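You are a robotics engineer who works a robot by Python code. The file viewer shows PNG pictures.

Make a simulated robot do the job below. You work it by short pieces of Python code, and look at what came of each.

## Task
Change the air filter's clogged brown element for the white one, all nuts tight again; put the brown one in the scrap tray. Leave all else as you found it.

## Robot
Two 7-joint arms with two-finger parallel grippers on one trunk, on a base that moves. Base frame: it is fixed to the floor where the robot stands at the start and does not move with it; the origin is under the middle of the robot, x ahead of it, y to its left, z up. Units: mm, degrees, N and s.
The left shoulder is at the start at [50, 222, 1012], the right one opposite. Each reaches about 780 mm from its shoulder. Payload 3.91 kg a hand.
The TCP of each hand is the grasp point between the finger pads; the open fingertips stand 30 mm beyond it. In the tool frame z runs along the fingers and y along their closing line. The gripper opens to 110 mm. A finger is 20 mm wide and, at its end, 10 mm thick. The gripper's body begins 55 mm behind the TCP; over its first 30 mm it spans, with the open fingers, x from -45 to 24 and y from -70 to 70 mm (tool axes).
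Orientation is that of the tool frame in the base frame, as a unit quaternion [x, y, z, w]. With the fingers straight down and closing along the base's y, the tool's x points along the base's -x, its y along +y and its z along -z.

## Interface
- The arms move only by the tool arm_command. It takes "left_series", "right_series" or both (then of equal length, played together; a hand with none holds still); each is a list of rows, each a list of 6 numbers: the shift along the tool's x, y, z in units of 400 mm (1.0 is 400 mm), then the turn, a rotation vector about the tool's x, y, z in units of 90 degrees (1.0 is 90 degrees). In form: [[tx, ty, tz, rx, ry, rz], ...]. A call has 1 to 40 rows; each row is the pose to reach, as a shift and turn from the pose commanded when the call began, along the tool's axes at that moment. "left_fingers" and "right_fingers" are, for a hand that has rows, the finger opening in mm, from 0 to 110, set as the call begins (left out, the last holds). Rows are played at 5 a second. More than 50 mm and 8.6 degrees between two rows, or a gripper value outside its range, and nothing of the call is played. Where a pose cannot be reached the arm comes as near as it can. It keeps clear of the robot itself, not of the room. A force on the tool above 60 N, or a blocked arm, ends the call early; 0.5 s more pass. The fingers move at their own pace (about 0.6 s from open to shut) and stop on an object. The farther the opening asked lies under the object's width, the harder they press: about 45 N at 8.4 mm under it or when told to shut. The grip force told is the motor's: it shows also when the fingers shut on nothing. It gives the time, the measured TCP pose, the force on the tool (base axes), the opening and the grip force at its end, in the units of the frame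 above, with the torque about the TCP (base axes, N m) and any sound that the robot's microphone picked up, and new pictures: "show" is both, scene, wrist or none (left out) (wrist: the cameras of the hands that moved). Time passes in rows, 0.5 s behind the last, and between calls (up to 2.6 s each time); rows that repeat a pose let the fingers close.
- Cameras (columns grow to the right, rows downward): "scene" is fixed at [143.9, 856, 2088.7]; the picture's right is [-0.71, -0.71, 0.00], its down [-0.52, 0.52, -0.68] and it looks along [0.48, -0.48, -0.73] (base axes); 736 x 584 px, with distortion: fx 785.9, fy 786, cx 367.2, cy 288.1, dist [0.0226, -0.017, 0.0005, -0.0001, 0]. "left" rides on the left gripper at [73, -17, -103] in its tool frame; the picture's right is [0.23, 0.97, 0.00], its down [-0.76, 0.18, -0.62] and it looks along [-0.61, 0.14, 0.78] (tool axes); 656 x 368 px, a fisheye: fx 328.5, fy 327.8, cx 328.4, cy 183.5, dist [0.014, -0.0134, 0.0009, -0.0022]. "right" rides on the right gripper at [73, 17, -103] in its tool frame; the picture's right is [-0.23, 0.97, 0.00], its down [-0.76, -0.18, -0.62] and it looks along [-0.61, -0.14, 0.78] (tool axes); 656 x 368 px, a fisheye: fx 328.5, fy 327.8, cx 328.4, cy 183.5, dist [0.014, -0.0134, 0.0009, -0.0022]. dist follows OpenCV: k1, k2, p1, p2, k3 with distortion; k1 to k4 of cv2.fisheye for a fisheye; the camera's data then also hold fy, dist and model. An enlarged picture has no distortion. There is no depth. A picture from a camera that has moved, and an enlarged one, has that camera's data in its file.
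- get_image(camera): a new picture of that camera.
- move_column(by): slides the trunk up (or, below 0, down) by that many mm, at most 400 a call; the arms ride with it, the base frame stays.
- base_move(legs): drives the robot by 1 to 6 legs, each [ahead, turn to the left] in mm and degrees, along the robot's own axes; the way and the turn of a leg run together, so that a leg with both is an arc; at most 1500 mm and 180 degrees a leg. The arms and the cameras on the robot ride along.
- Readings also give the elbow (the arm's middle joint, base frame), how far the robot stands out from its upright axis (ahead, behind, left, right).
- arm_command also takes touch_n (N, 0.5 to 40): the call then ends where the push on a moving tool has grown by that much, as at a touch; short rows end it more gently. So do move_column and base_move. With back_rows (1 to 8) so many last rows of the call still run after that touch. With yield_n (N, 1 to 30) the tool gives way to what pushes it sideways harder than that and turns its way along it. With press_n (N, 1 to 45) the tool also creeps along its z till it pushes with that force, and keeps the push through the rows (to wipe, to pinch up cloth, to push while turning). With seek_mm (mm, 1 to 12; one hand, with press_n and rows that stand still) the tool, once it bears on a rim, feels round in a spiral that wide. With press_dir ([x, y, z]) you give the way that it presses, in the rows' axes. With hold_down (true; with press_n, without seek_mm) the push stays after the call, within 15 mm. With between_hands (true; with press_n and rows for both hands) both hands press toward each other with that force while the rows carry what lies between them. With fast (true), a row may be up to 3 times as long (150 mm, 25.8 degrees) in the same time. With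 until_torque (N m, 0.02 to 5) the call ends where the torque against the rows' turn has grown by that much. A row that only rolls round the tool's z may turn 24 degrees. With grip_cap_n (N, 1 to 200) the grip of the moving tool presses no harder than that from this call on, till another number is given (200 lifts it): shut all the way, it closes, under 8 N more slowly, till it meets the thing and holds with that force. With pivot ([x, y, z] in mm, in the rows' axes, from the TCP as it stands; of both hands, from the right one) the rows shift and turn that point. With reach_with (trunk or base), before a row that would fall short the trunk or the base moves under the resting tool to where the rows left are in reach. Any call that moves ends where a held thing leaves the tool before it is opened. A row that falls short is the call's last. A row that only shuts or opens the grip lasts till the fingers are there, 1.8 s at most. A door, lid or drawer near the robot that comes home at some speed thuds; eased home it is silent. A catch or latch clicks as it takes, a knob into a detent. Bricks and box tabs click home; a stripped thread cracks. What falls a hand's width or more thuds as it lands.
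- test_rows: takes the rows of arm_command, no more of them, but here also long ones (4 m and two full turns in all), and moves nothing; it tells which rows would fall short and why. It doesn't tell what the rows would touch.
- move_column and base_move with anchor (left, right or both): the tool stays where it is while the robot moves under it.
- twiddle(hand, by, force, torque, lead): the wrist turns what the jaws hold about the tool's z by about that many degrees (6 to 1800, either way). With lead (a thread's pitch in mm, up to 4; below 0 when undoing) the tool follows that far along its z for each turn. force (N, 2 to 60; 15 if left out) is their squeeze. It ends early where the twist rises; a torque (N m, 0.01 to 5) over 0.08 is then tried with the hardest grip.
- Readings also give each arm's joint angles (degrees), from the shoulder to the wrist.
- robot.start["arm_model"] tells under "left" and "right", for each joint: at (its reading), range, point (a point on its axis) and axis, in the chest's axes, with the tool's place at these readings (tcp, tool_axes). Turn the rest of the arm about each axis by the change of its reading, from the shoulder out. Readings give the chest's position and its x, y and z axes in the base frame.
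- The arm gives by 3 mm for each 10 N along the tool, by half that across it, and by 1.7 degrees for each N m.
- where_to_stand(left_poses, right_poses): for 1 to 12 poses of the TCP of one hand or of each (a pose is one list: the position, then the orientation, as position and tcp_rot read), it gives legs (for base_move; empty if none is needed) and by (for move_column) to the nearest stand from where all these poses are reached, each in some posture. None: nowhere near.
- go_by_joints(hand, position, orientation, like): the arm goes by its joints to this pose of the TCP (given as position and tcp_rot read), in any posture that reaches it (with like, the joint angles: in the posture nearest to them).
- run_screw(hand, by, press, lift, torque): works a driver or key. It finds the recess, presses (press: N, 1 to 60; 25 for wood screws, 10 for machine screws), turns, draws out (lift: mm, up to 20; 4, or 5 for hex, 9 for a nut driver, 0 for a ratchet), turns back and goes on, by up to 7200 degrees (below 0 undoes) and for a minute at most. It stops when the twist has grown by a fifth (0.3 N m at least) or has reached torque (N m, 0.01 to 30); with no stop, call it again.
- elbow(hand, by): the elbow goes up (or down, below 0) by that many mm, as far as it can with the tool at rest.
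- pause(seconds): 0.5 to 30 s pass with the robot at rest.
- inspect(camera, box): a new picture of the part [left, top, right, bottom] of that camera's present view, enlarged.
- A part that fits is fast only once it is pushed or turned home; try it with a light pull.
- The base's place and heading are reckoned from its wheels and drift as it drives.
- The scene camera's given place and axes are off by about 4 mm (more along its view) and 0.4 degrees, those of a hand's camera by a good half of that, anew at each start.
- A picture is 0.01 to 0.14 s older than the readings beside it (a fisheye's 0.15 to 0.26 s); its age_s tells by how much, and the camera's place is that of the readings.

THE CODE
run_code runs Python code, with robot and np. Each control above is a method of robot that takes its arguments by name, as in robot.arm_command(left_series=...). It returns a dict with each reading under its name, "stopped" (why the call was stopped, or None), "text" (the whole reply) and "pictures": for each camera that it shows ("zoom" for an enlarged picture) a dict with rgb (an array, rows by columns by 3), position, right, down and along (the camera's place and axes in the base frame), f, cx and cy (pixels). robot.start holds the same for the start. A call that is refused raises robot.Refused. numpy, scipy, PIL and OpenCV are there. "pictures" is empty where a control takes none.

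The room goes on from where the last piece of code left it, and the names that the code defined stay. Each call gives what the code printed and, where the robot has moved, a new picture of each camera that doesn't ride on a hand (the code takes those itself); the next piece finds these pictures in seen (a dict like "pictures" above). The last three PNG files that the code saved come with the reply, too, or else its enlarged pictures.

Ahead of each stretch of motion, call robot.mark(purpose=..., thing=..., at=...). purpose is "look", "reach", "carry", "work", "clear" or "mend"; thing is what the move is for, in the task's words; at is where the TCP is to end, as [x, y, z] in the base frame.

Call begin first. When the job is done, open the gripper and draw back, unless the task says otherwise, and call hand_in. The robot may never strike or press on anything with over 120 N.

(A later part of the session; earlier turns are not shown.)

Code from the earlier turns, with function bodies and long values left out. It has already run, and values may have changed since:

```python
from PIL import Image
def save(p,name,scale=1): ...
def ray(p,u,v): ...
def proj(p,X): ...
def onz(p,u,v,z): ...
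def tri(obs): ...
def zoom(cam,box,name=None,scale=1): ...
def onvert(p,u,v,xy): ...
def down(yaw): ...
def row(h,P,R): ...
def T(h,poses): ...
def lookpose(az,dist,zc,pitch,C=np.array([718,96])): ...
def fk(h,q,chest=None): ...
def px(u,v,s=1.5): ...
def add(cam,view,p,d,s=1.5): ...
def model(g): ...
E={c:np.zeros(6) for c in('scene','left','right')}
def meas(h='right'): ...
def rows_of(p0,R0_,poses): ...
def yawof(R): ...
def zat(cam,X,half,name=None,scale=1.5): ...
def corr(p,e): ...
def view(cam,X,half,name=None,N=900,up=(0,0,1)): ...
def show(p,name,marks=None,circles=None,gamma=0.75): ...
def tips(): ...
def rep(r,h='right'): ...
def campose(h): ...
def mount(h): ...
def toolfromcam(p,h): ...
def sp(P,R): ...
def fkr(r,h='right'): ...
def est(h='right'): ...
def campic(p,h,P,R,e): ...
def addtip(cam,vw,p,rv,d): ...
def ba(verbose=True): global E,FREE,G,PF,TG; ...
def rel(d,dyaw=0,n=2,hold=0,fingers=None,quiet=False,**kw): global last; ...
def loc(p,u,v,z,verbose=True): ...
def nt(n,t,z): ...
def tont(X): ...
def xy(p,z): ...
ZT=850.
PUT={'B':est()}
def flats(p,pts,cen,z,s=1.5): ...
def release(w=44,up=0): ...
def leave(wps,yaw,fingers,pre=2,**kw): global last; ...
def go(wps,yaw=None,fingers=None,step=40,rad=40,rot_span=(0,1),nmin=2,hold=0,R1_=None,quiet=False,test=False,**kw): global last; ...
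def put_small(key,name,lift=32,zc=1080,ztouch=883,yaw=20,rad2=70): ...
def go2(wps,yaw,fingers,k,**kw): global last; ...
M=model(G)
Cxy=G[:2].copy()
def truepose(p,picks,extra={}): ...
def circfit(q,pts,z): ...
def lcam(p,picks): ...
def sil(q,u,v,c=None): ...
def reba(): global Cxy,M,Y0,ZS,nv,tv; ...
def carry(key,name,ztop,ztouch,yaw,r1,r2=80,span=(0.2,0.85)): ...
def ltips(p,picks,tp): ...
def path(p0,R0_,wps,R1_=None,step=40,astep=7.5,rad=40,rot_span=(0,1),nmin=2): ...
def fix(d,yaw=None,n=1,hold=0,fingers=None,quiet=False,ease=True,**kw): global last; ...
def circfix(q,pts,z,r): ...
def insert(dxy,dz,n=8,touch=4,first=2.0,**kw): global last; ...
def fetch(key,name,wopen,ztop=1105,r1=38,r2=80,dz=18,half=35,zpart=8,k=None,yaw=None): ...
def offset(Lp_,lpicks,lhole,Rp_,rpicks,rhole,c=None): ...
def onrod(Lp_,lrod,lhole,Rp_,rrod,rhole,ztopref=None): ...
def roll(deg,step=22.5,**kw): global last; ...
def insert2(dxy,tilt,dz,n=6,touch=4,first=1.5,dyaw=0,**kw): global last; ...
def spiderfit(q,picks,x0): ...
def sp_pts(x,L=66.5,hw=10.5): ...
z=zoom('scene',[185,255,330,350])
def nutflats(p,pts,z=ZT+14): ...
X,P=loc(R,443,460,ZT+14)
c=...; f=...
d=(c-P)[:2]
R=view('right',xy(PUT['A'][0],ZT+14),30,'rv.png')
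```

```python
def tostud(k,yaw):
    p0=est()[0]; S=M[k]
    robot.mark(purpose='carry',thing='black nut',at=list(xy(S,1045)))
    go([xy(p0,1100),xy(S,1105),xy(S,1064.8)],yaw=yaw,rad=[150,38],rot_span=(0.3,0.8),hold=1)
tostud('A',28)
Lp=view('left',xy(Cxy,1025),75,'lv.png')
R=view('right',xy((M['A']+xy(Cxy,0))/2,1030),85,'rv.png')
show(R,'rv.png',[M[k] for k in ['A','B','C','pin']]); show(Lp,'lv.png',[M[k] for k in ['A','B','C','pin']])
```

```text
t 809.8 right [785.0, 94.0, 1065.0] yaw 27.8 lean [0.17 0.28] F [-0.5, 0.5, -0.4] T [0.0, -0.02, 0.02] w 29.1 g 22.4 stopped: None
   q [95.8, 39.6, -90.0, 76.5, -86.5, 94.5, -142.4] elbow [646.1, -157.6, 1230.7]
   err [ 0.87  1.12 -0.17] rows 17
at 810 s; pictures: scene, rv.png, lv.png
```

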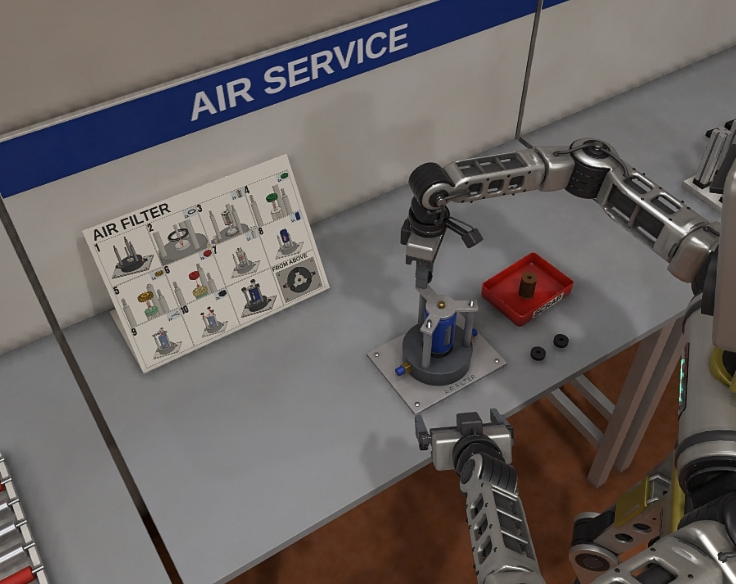

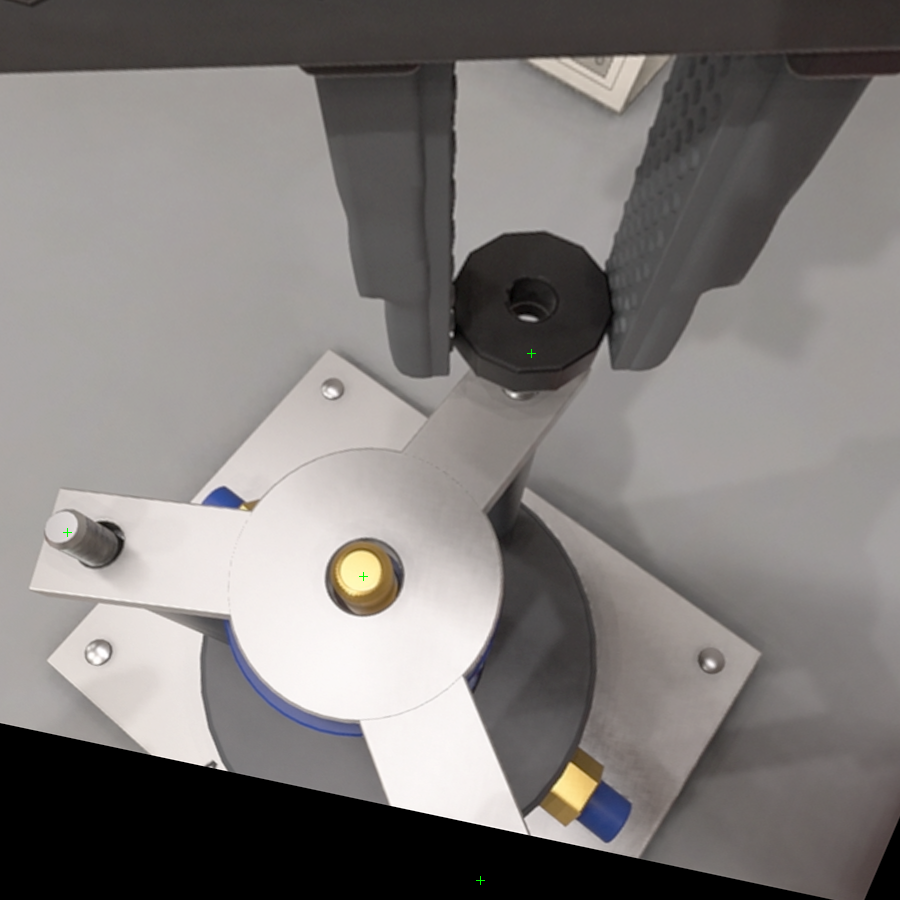

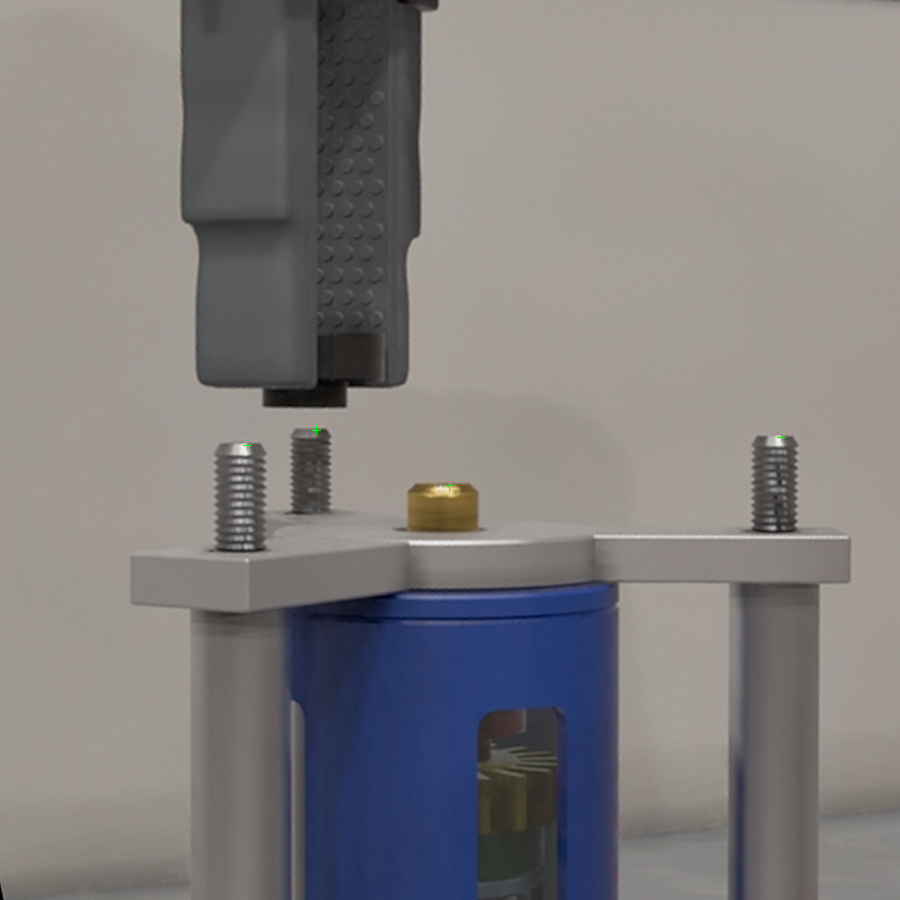

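```python
d,z=offset(Lp,{'A':(311,429),'B':(775,436),'C':(240,443),'pin':(443,484)},(305,335),R,{'pin':(361,570),'C':(63,529),'FL':(332,388),'FR':(711,660),'NL':(98,652)},(533,299),c=M['A'])
```

```text
lcam [-0.06 -0.29  0.62 -0.03 -0.03  0.01] [-0.36 -0.18 -0.16  0.05  0.06  0.51  0.45 -0.56]
true [ 784.51   94.14 1064.7 ] corr [-0.59 -0.02  0.07 -0.03 -0.01 -0.02] res [-0.74  1.28  0.26 -1.05  0.02  0.07  0.58 -0.24  0.23 -0.02]
top z 1044.67 right cam [0.62 1.02] sideways: right cam -1.19, left cam -1.02 in tool [-0.2  -0.28 20.03]
offset [0.55 0.92]
at 810 s; pictures: none, as the robot has not moved
```

```python
insert(-d,z-14-1011.5-1,n=5,touch=3,first=0.5)
Lp=view('left',xy(M['A'],1022),35,'lv.png')
R=view('right',xy(M['A'],1028),35,'rv.png')
```

```text
t 811.6 right [785.2, 92.2, 1052.1] yaw 27.8 lean [0.17 0.28] F [0.4, -1.2, 0.4] T [0.02, -0.03, -0.02] w 29.1 g 22.3 stopped: stopped in row 6 (right hand): the force on the tool changed by as much as was asked; the commanded pose now lies on the row's line, as far along as the tool got
   q [94.4, 40.1, -90.3, 77.3, -87.2, 93.0, -142.1] elbow [644.7, -161.1, 1226.9]
   >> stopped in row 6 (right hand): the force on the tool changed by as much as was asked; the commanded pose now lies on the row's line, as far along as the tool got
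   went [ -0.58  -1.5  -13.55]
at 812 s; pictures: scene, lv.png, rv.png
```

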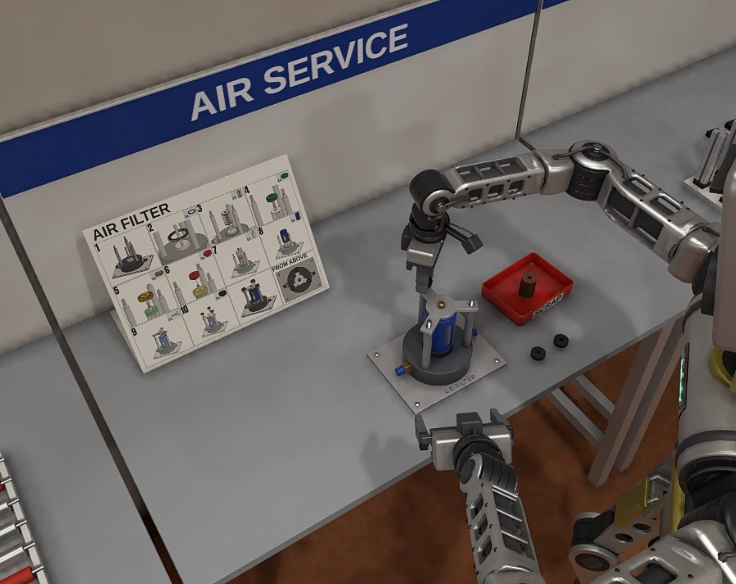

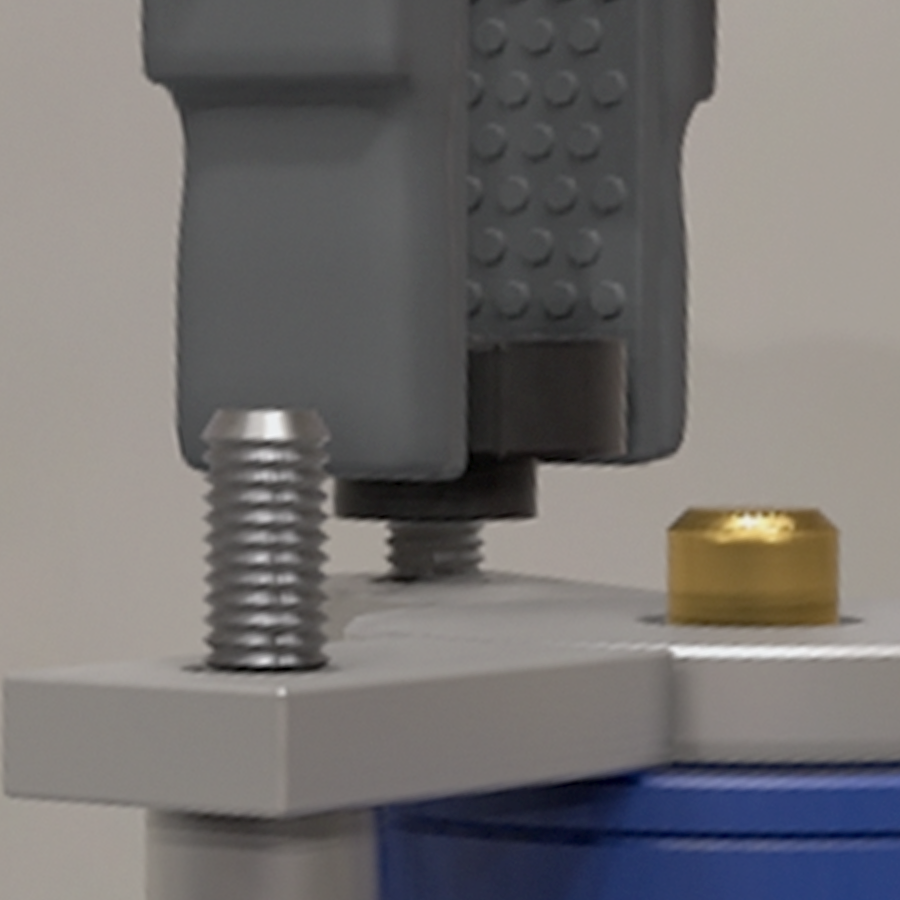

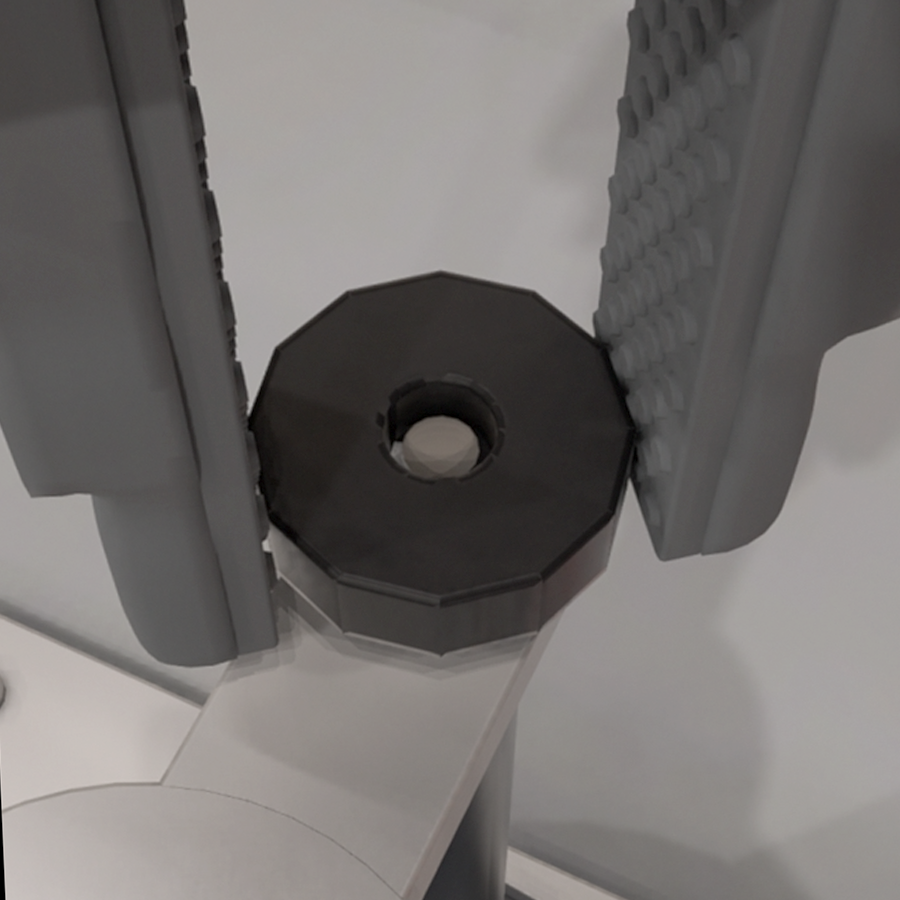

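```python
robot.mark(purpose='work',thing='black nut',at=list(xy(M['A'],1045)))
roll(270,press_n=4,until_torque=0.2)
Lp=view('left',xy(M['A'],1022),35,'lv.png')
```

```text
t 814.8 right [784.3, 91.7, 1049.5] yaw 117.6 lean [0.47 0.12] F [4.0, 0.8, 4.3] T [0.01, -0.05, 0.05] w 29.1 g 21.4 stopped: None
   q [92.9, 40.1, -88.2, 77.6, -89.1, 93.9, 128.4] elbow [647.1, -161.4, 1216.3]
at 815 s; pictures: scene, lv.png
```

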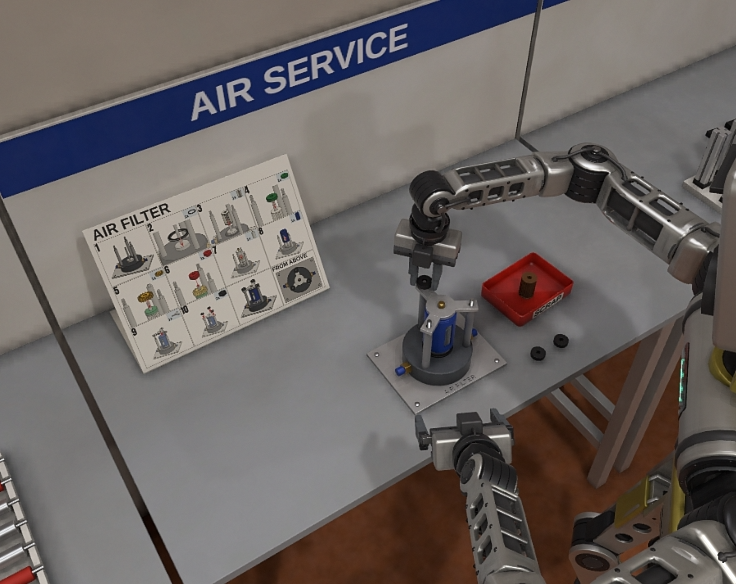

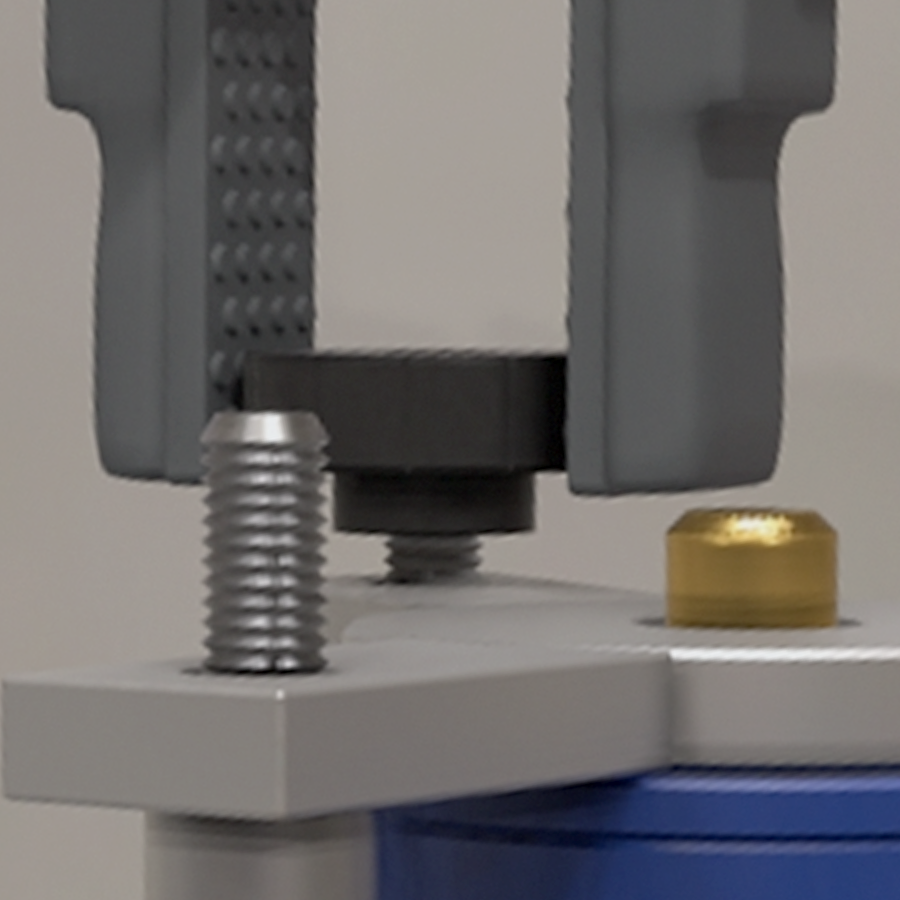

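```python
last=robot.twiddle(hand='right',by=1440,force=15,torque=0.3,lead=1.25); rep(last)
Lp=view('left',xy(M['A'],1022),35,'lv.png')
R=view('right',xy(M['A'],1024),35,'rv.png')
```

```text
t 883.1 right [784.1, 93.3, 1045.0] yaw 97.1 lean [-0.06 -0.41] F [-0.4, 0.4, -0.5] T [0.05, 0.03, -0.03] w 45.4 g 0.2 stopped: None
   q [80.0, 37.5, -67.5, 76.9, -102.0, 104.2, 147.7] elbow [648.0, -148.7, 1166.6]
   >> fingers rolled: 1100.0
   >> strokes: 7
at 883 s; pictures: scene, lv.png, rv.png
```

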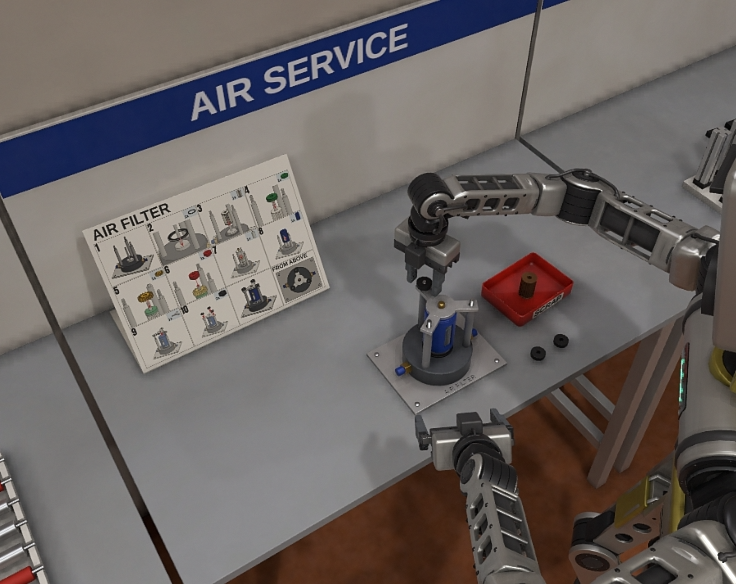

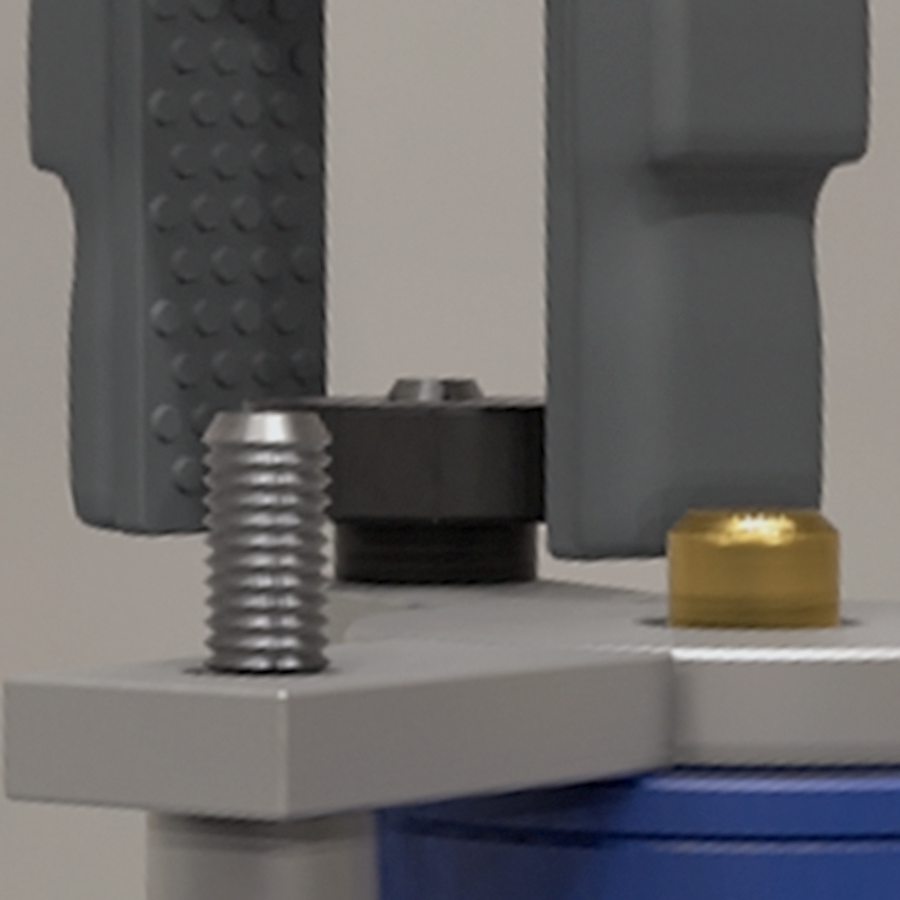

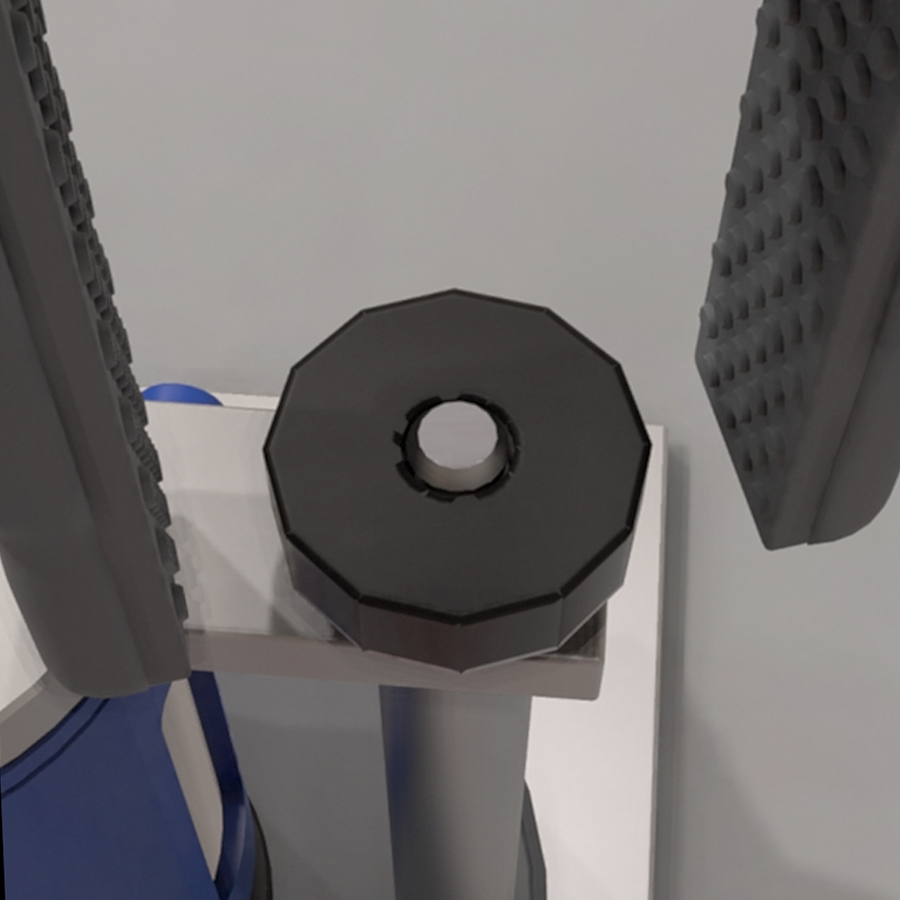

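```python
last=robot.twiddle(hand='right',by=360,force=15,torque=0.3,lead=1.25); rep(last)
Lp=view('left',xy(M['A'],1022),35,'lv.png')
R=view('right',xy(M['A'],1024),35,'rv.png')
```

```text
t 926.5 right [784.8, 92.1, 1044.4] yaw -102.9 lean [-0.2  -1.04] F [-0.2, -0.5, -0.7] T [0.02, -0.02, 0.0] w 45.2 g 0.0 stopped: the twist at the wrist rose to the torque asked for
   q [83.4, 38.2, -73.3, 76.5, -98.4, 101.9, -11.9] elbow [648.9, -152.5, 1183.2]
   >> fingers rolled: 215.0
   >> strokes: 5
   >> stopped: the twist at the wrist rose to the torque asked for
at 927 s; pictures: scene, lv.png, rv.png
```

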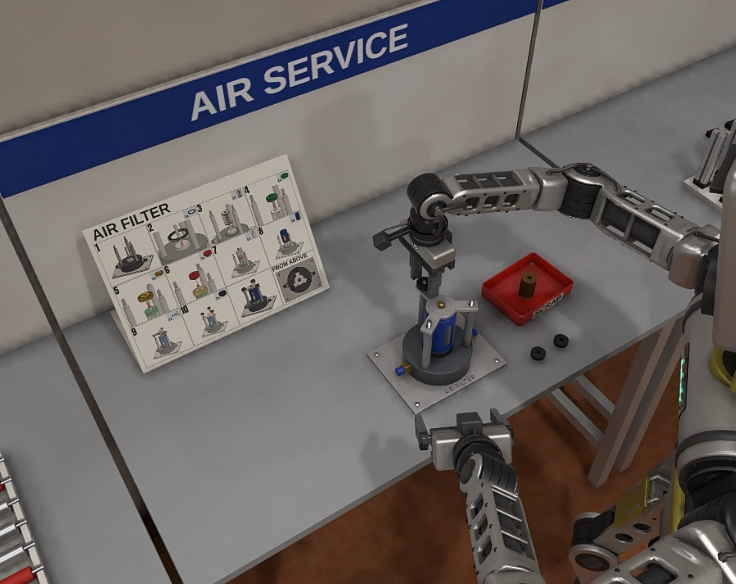

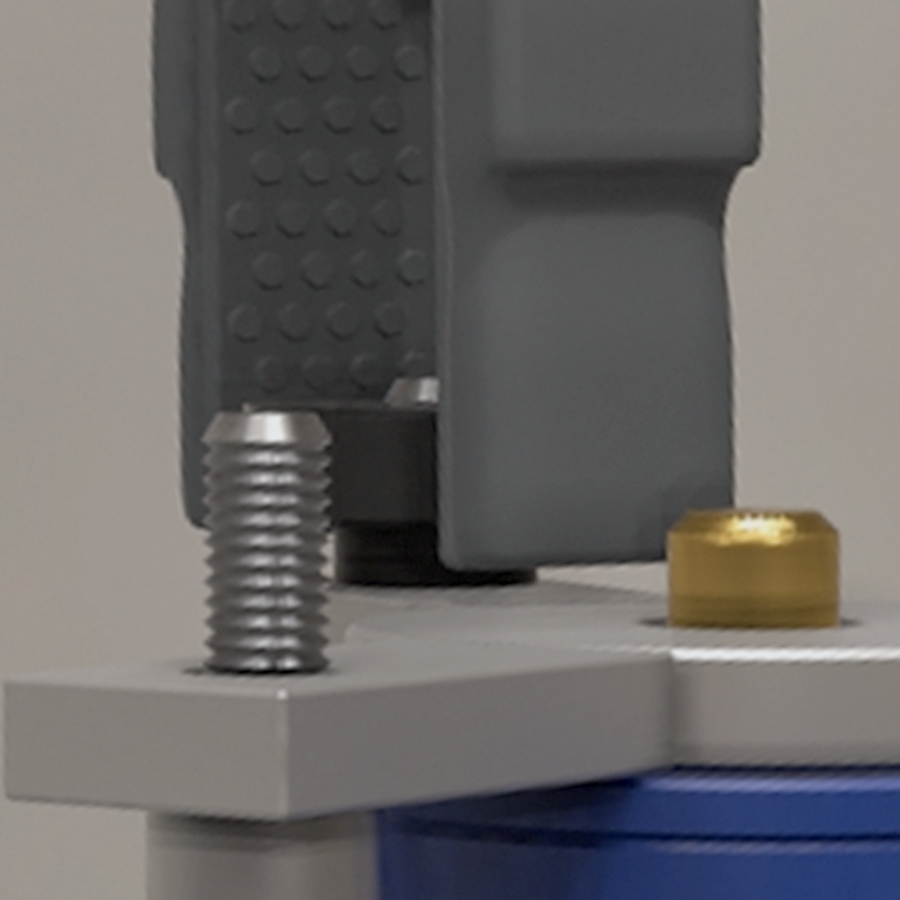

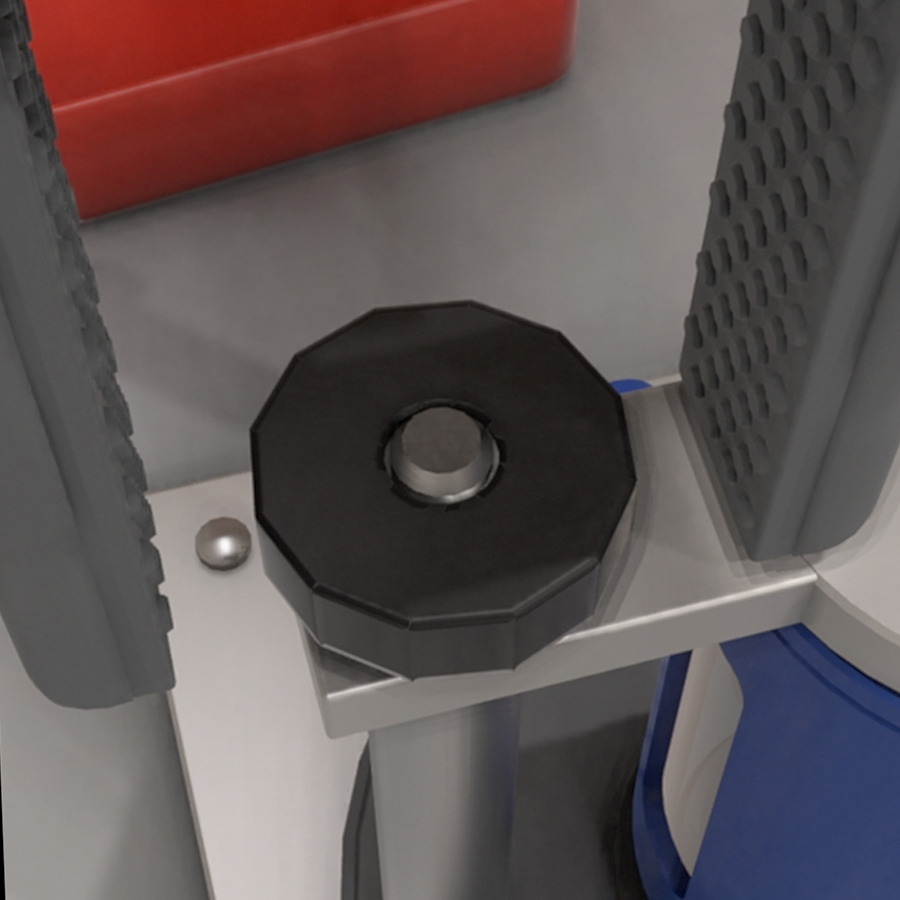

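```python
def fetch2(key,name='black nut',yaw=20,dz=22):
    Pp,Rp_=PUT[key]; p0=est()[0]
    robot.mark(purpose='reach',thing=name,at=list(Pp))
    go([xy(p0,1105),xy(Pp,1095),Pp+[0,0,dz]],yaw=yaw,rad=[38,120],rot_span=(0.05,0.92),hold=1)
    p=view('right',xy(Pp,ZT+14),30); show(p,'rv.png',[xy(Pp,ZT+14)]); return p
p0,R0_=est(); Pp=PUT['C'][0]
ps=path(p0,R0_,[xy(p0,1105),xy(Pp,1095),Pp+[0,0,22]],down(20),rad=[38,120],rot_span=(0.05,0.92))
for p,r in ps: print(p.round(0),round(yawof(r)))
```

```text
[ 785.   93. 1057.] -103
[ 784.   92. 1081.] -99
[ 774.   82. 1100.] -92
[ 757.   65. 1104.] -85
[ 740.   48. 1103.] -77
[ 723.   31. 1102.] -70
[ 706.   14. 1101.] -63
[ 688.   -3. 1100.] -56
[ 671.  -20. 1099.] -48
[ 654.  -37. 1097.] -41
[ 637.  -54. 1092.] -34
[ 621.  -69. 1082.] -27
[ 608.  -83. 1067.] -20
[ 597.  -93. 1048.] -12
[ 591. -100. 1026.] -5
[ 587. -103. 1003.] 2
[ 585. -105.  978.] 9
[ 585. -105.  954.] 17
[ 585. -105.  930.] 20
[ 585. -105.  913.] 20
[ 585. -105.  906.] 20
[ 585. -105.  905.] 20
at 927 s; pictures: none, as the robot has not moved
```

```python
R=fetch2('C')
Lp=view('left',xy(Cxy,1015),75,'lv.png')
```

```text
t 931.4 right [584.6, -107.1, 905.1] yaw 19.9 lean [0.34 0.06] F [-0.4, 0.8, 0.3] T [-0.02, -0.02, 0.03] w 45.2 g 0.0 stopped: None
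   q [62.0, 88.2, -89.8, 135.8, -111.5, 71.6, -120.5] elbow [515.1, -370.3, 1191.8]
   err [ 0.17 -1.42 -1.31] rows 23
at 931 s; pictures: scene, rv.png, lv.png
```

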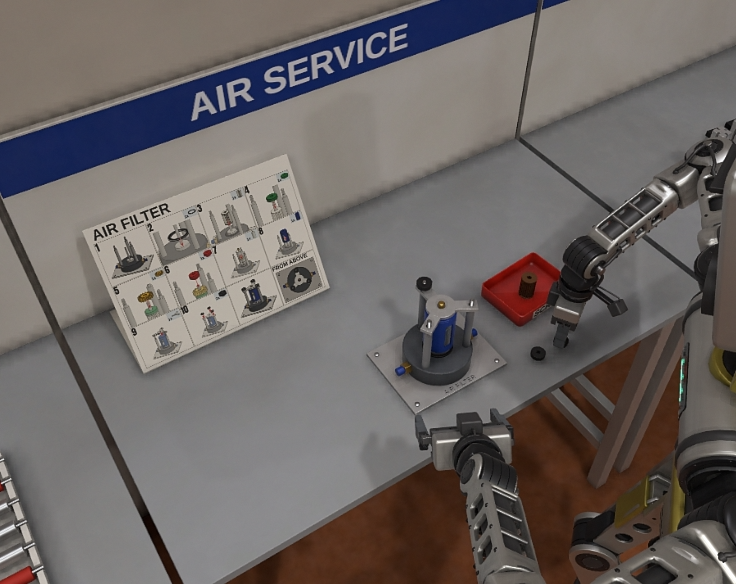

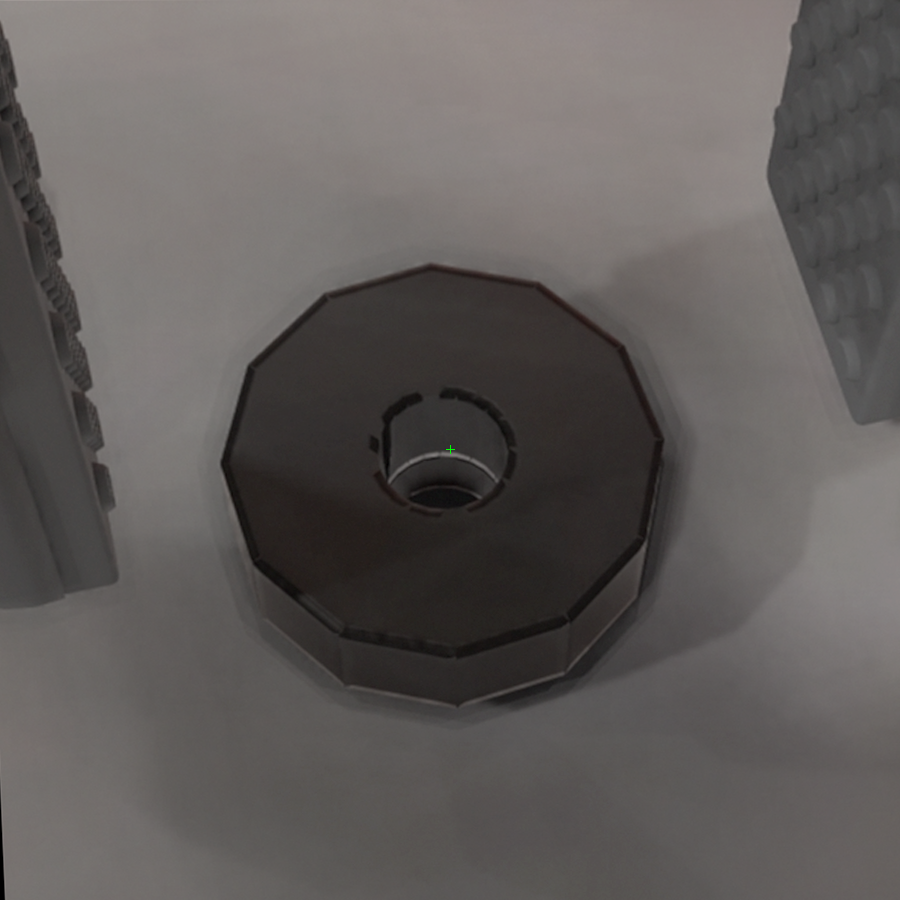

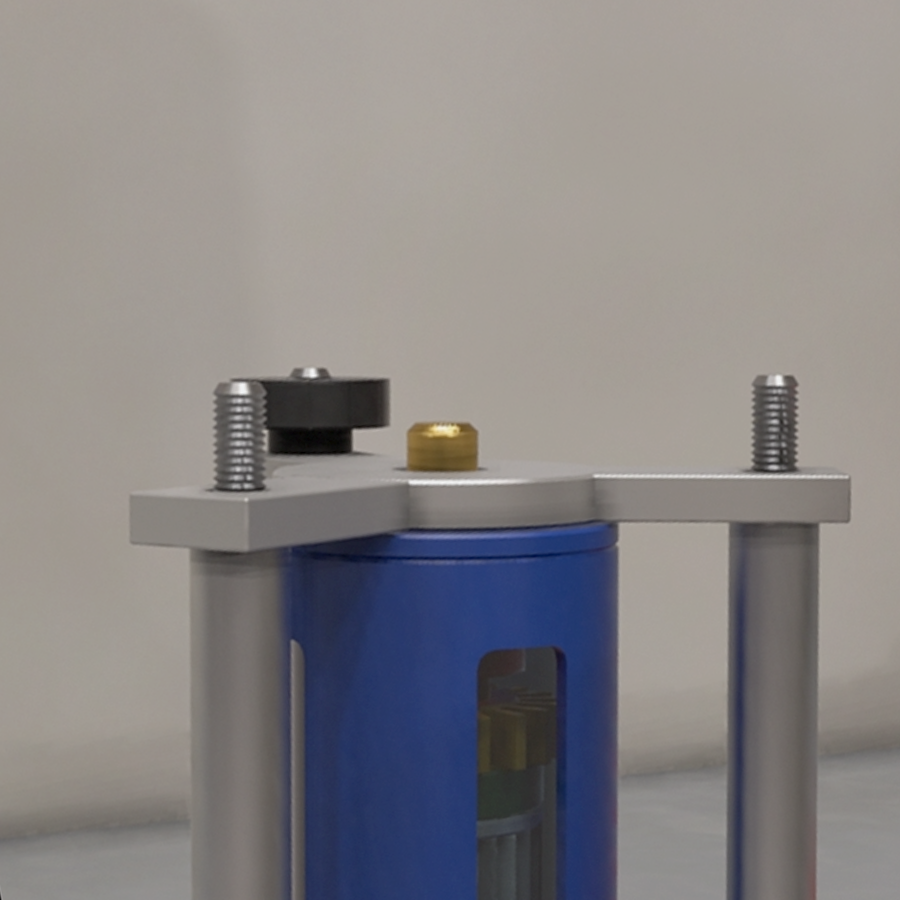

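```python
c,f=nutflats(R,[(432,264),(539,283),(623,346),(663,440),(644,542),(568,619),(456,657),(341,634),(255,561),(222,464),(249,368),(326,295)])
P=est()[0]; d=(c-P)[:2]; print(P,d)
assert np.linalg.norm(d)<3
fix([d[0],d[1],883.3-P[2]],yaw=f,n=2,fingers=37,hold=1)
R=view('right',xy(PUT['C'][0],ZT+14),30,'rv.png')
```

```text
centre [ 584.98 -105.42  864.  ] flat normal 25.021143127484887 radii [14.9 14.9 14.9 14.8 14.8 14.7 14.9 14.9 14.8 14.8 14.8 14.8]
[ 585.5  -106.32  904.03] [-0.53  0.9 ]
t 932.5 right [584.7, -104.3, 882.8] yaw 24.8 lean [-0.06 -0.25] F [-0.2, 0.7, -0.1] T [-0.01, 0.01, 0.0] w 37.0 g 0.0 stopped: None
   q [59.6, 85.9, -91.5, 133.6, -114.6, 69.4, -124.2] elbow [523.9, -363.6, 1183.0]
at 933 s; pictures: scene, rv.png
```

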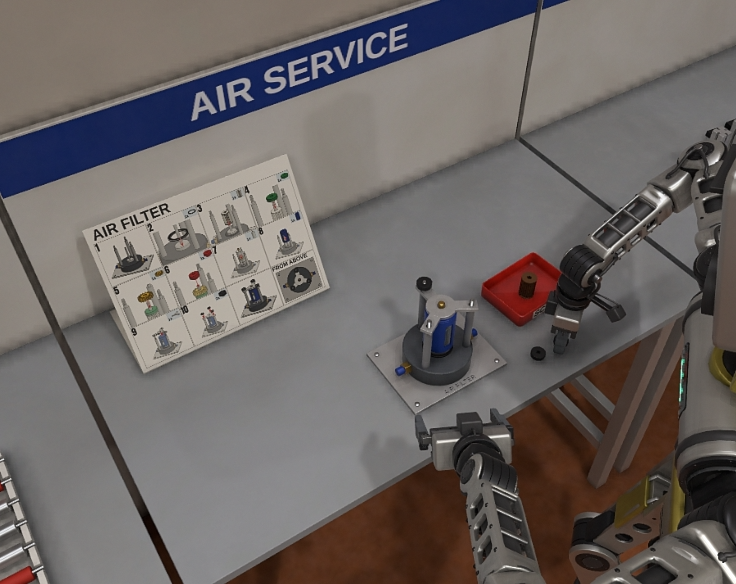

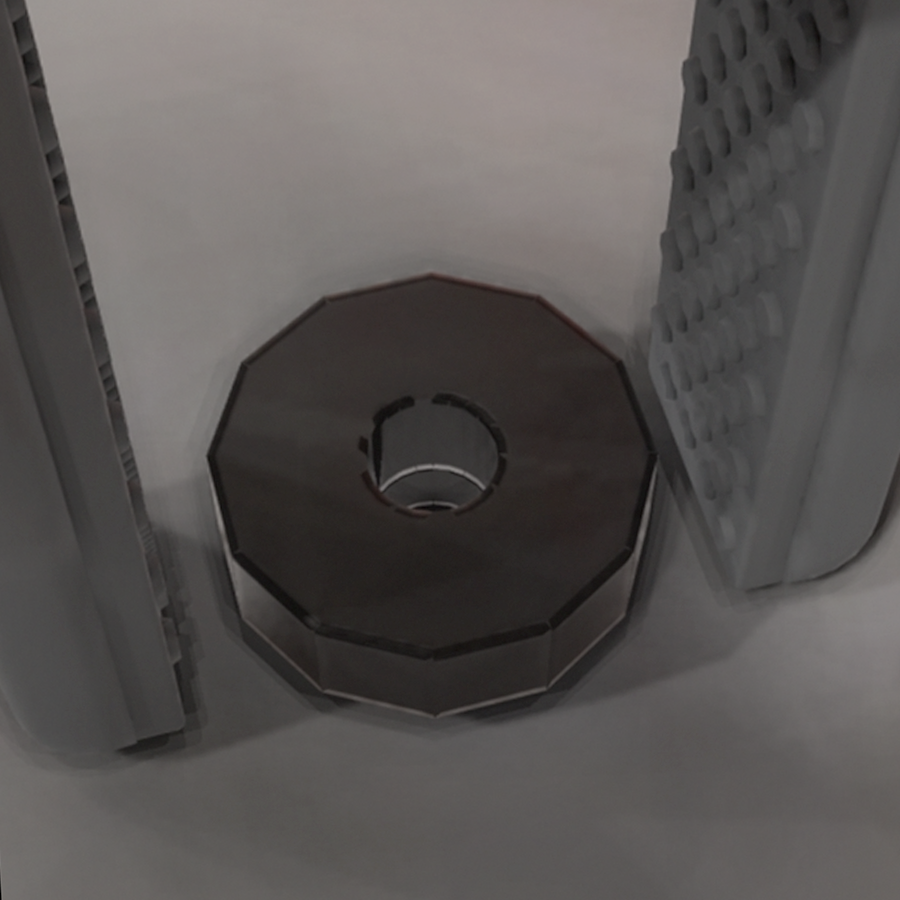

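```python
c,f=nutflats(R,[(432,274),(539,296),(621,360),(657,454),(635,550),(551,626),(432,657),(314,628),(232,553),(208,456),(243,363),(325,298)])
P=est()[0]; d=(c-P)[:2]; print(P,d)
assert np.linalg.norm(d)<1.5
fix([d[0],d[1],0],yaw=f,n=1,hold=3,fingers=10,grip_cap_n=25)
assert 27<last['right_grip_width']<30.5
tostud('C',38)
Lp=view('left',xy(Cxy,1025),75,'lv.png')
R=view('right',xy((M['C']+xy(Cxy,0))/2,1030),85,'rv.png')
show(R,'rv.png',[M[k] for k in ['A','B','C','pin']]); show(Lp,'lv.png',[M[k] for k in ['A','B','C','pin']])
```

```text
centre [ 584.91 -104.81  864.  ] flat normal 24.94914570516731 radii [14.8 14.8 14.9 14.9 15.  14.8 14.9 14.9 14.9 14.9 14.8 14.8]
[ 584.56 -104.4   883.37] [ 0.35 -0.41]
t 933.4 right [584.9, -106.2, 883.9] yaw 25.2 lean [-0.19  0.31] F [0.3, 0.6, 0.4] T [-0.03, -0.01, 0.01] w 28.9 g 22.3 stopped: None
   q [59.5, 86.4, -91.4, 133.5, -114.3, 68.6, -125.2] elbow [521.9, -366.4, 1186.7]
t 936.7 right [710.8, 158.0, 1065.3] yaw 38.0 lean [ 0.15 -0.07] F [-1.0, 0.6, 0.2] T [0.01, -0.02, -0.02] w 28.9 g 22.0 stopped: None
   q [89.7, 32.2, -80.6, 85.7, -91.1, 99.1, -136.3] elbow [648.5, -120.1, 1208.7]
   err [-1.65  1.89 -0.13] rows 16
at 937 s; pictures: scene, rv.png, lv.png
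```

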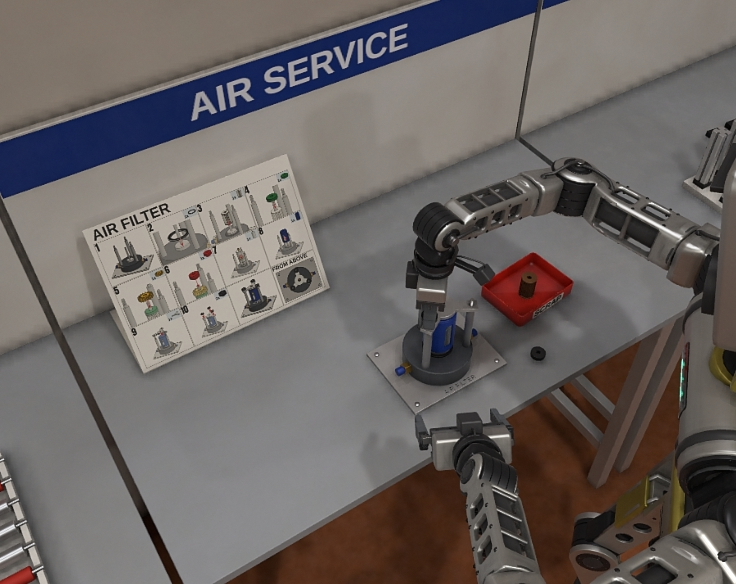

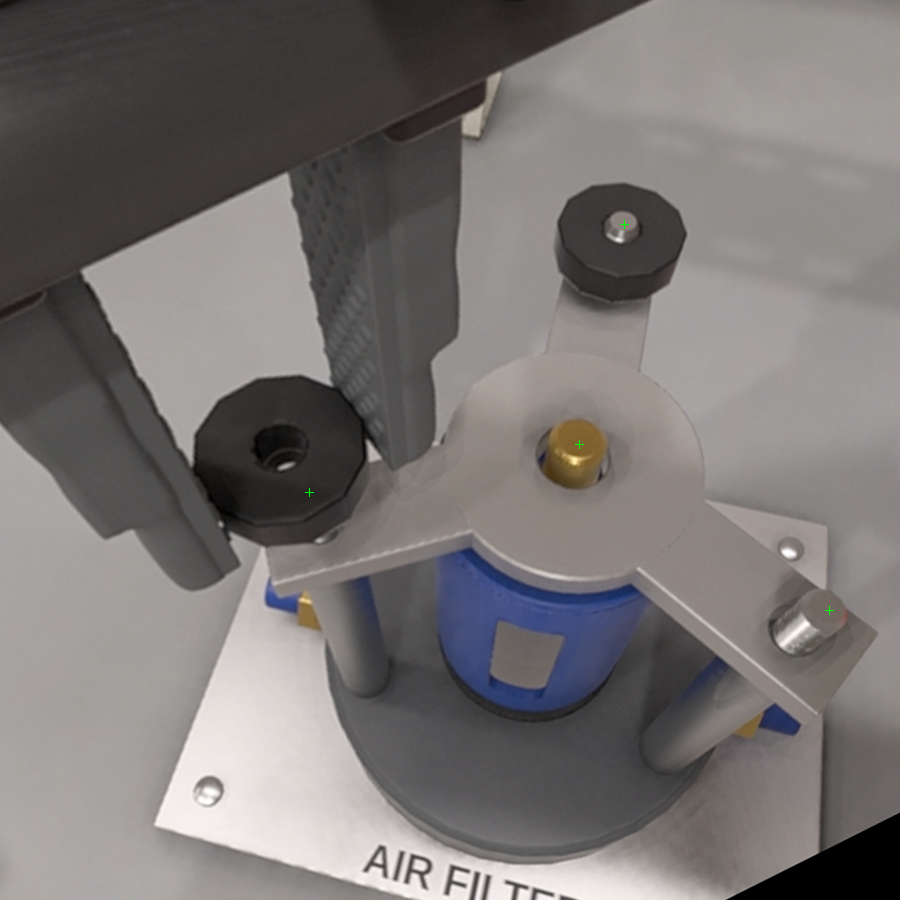

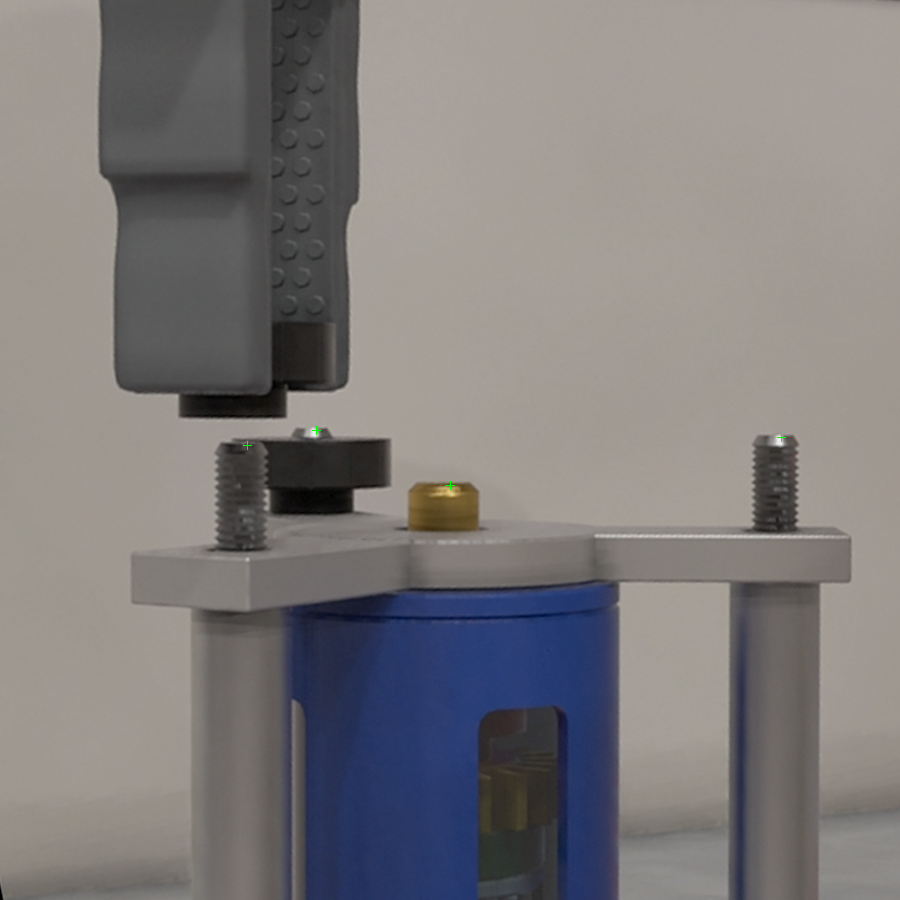

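```python
d,z=offset(Lp,{'A':(311,428),'B':(776,436),'C':(241,443),'pin':(444,483)},(233,324),R,{'pin':(578,440),'A':(623,222),'B':(824,609),'FR':(791,548),'NL':(208,791)},(280,448),c=M['C'])
```

```text
lcam [ 0.17 -0.21  0.65 -0.03  0.   -0.01] [ 0.22  0.25 -0.28 -0.38 -0.09  0.07  0.2  -0.03]
true [ 711.74  158.02 1064.7 ] corr [ 0.29 -0.09  0.03  0.02  0.    0.02] res [-0.64  1.18 -0.46  0.26  1.26 -0.97 -0.48  0.17 -0.25 -0.7 ]
top z 1044.68 right cam [-1.08  2.04] sideways: right cam -1.10, left cam -1.12 in tool [-0.32  0.05 20.02]
offset [-1.07  2.06]
at 937 s; pictures: none, as the robot has not moved
```

```python
insert(-d,z-14-1011.5-1,n=5,touch=3,first=0.5)
Lp=view('left',xy(M['C'],1022),35,'lv.png')
R=view('right',xy(M['C'],1028),35,'rv.png')
```

```text
t 938.5 right [712.5, 155.4, 1051.4] yaw 38.0 lean [ 0.15 -0.07] F [0.4, 0.3, -0.3] T [-0.02, 0.02, 0.04] w 28.9 g 22.2 stopped: stopped in row 6 (right hand): the force on the tool changed by as much as was asked; the commanded pose now lies on the row's line, as far along as the tool got
   q [88.4, 32.8, -81.2, 86.2, -92.1, 97.8, -136.5] elbow [650.7, -124.9, 1199.6]
   >> stopped in row 6 (right hand): the force on the tool changed by as much as was asked; the commanded pose now lies on the row's line, as far along as the tool got
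   went [  1.4   -2.02 -13.52]
at 939 s; pictures: scene, lv.png, rv.png
```

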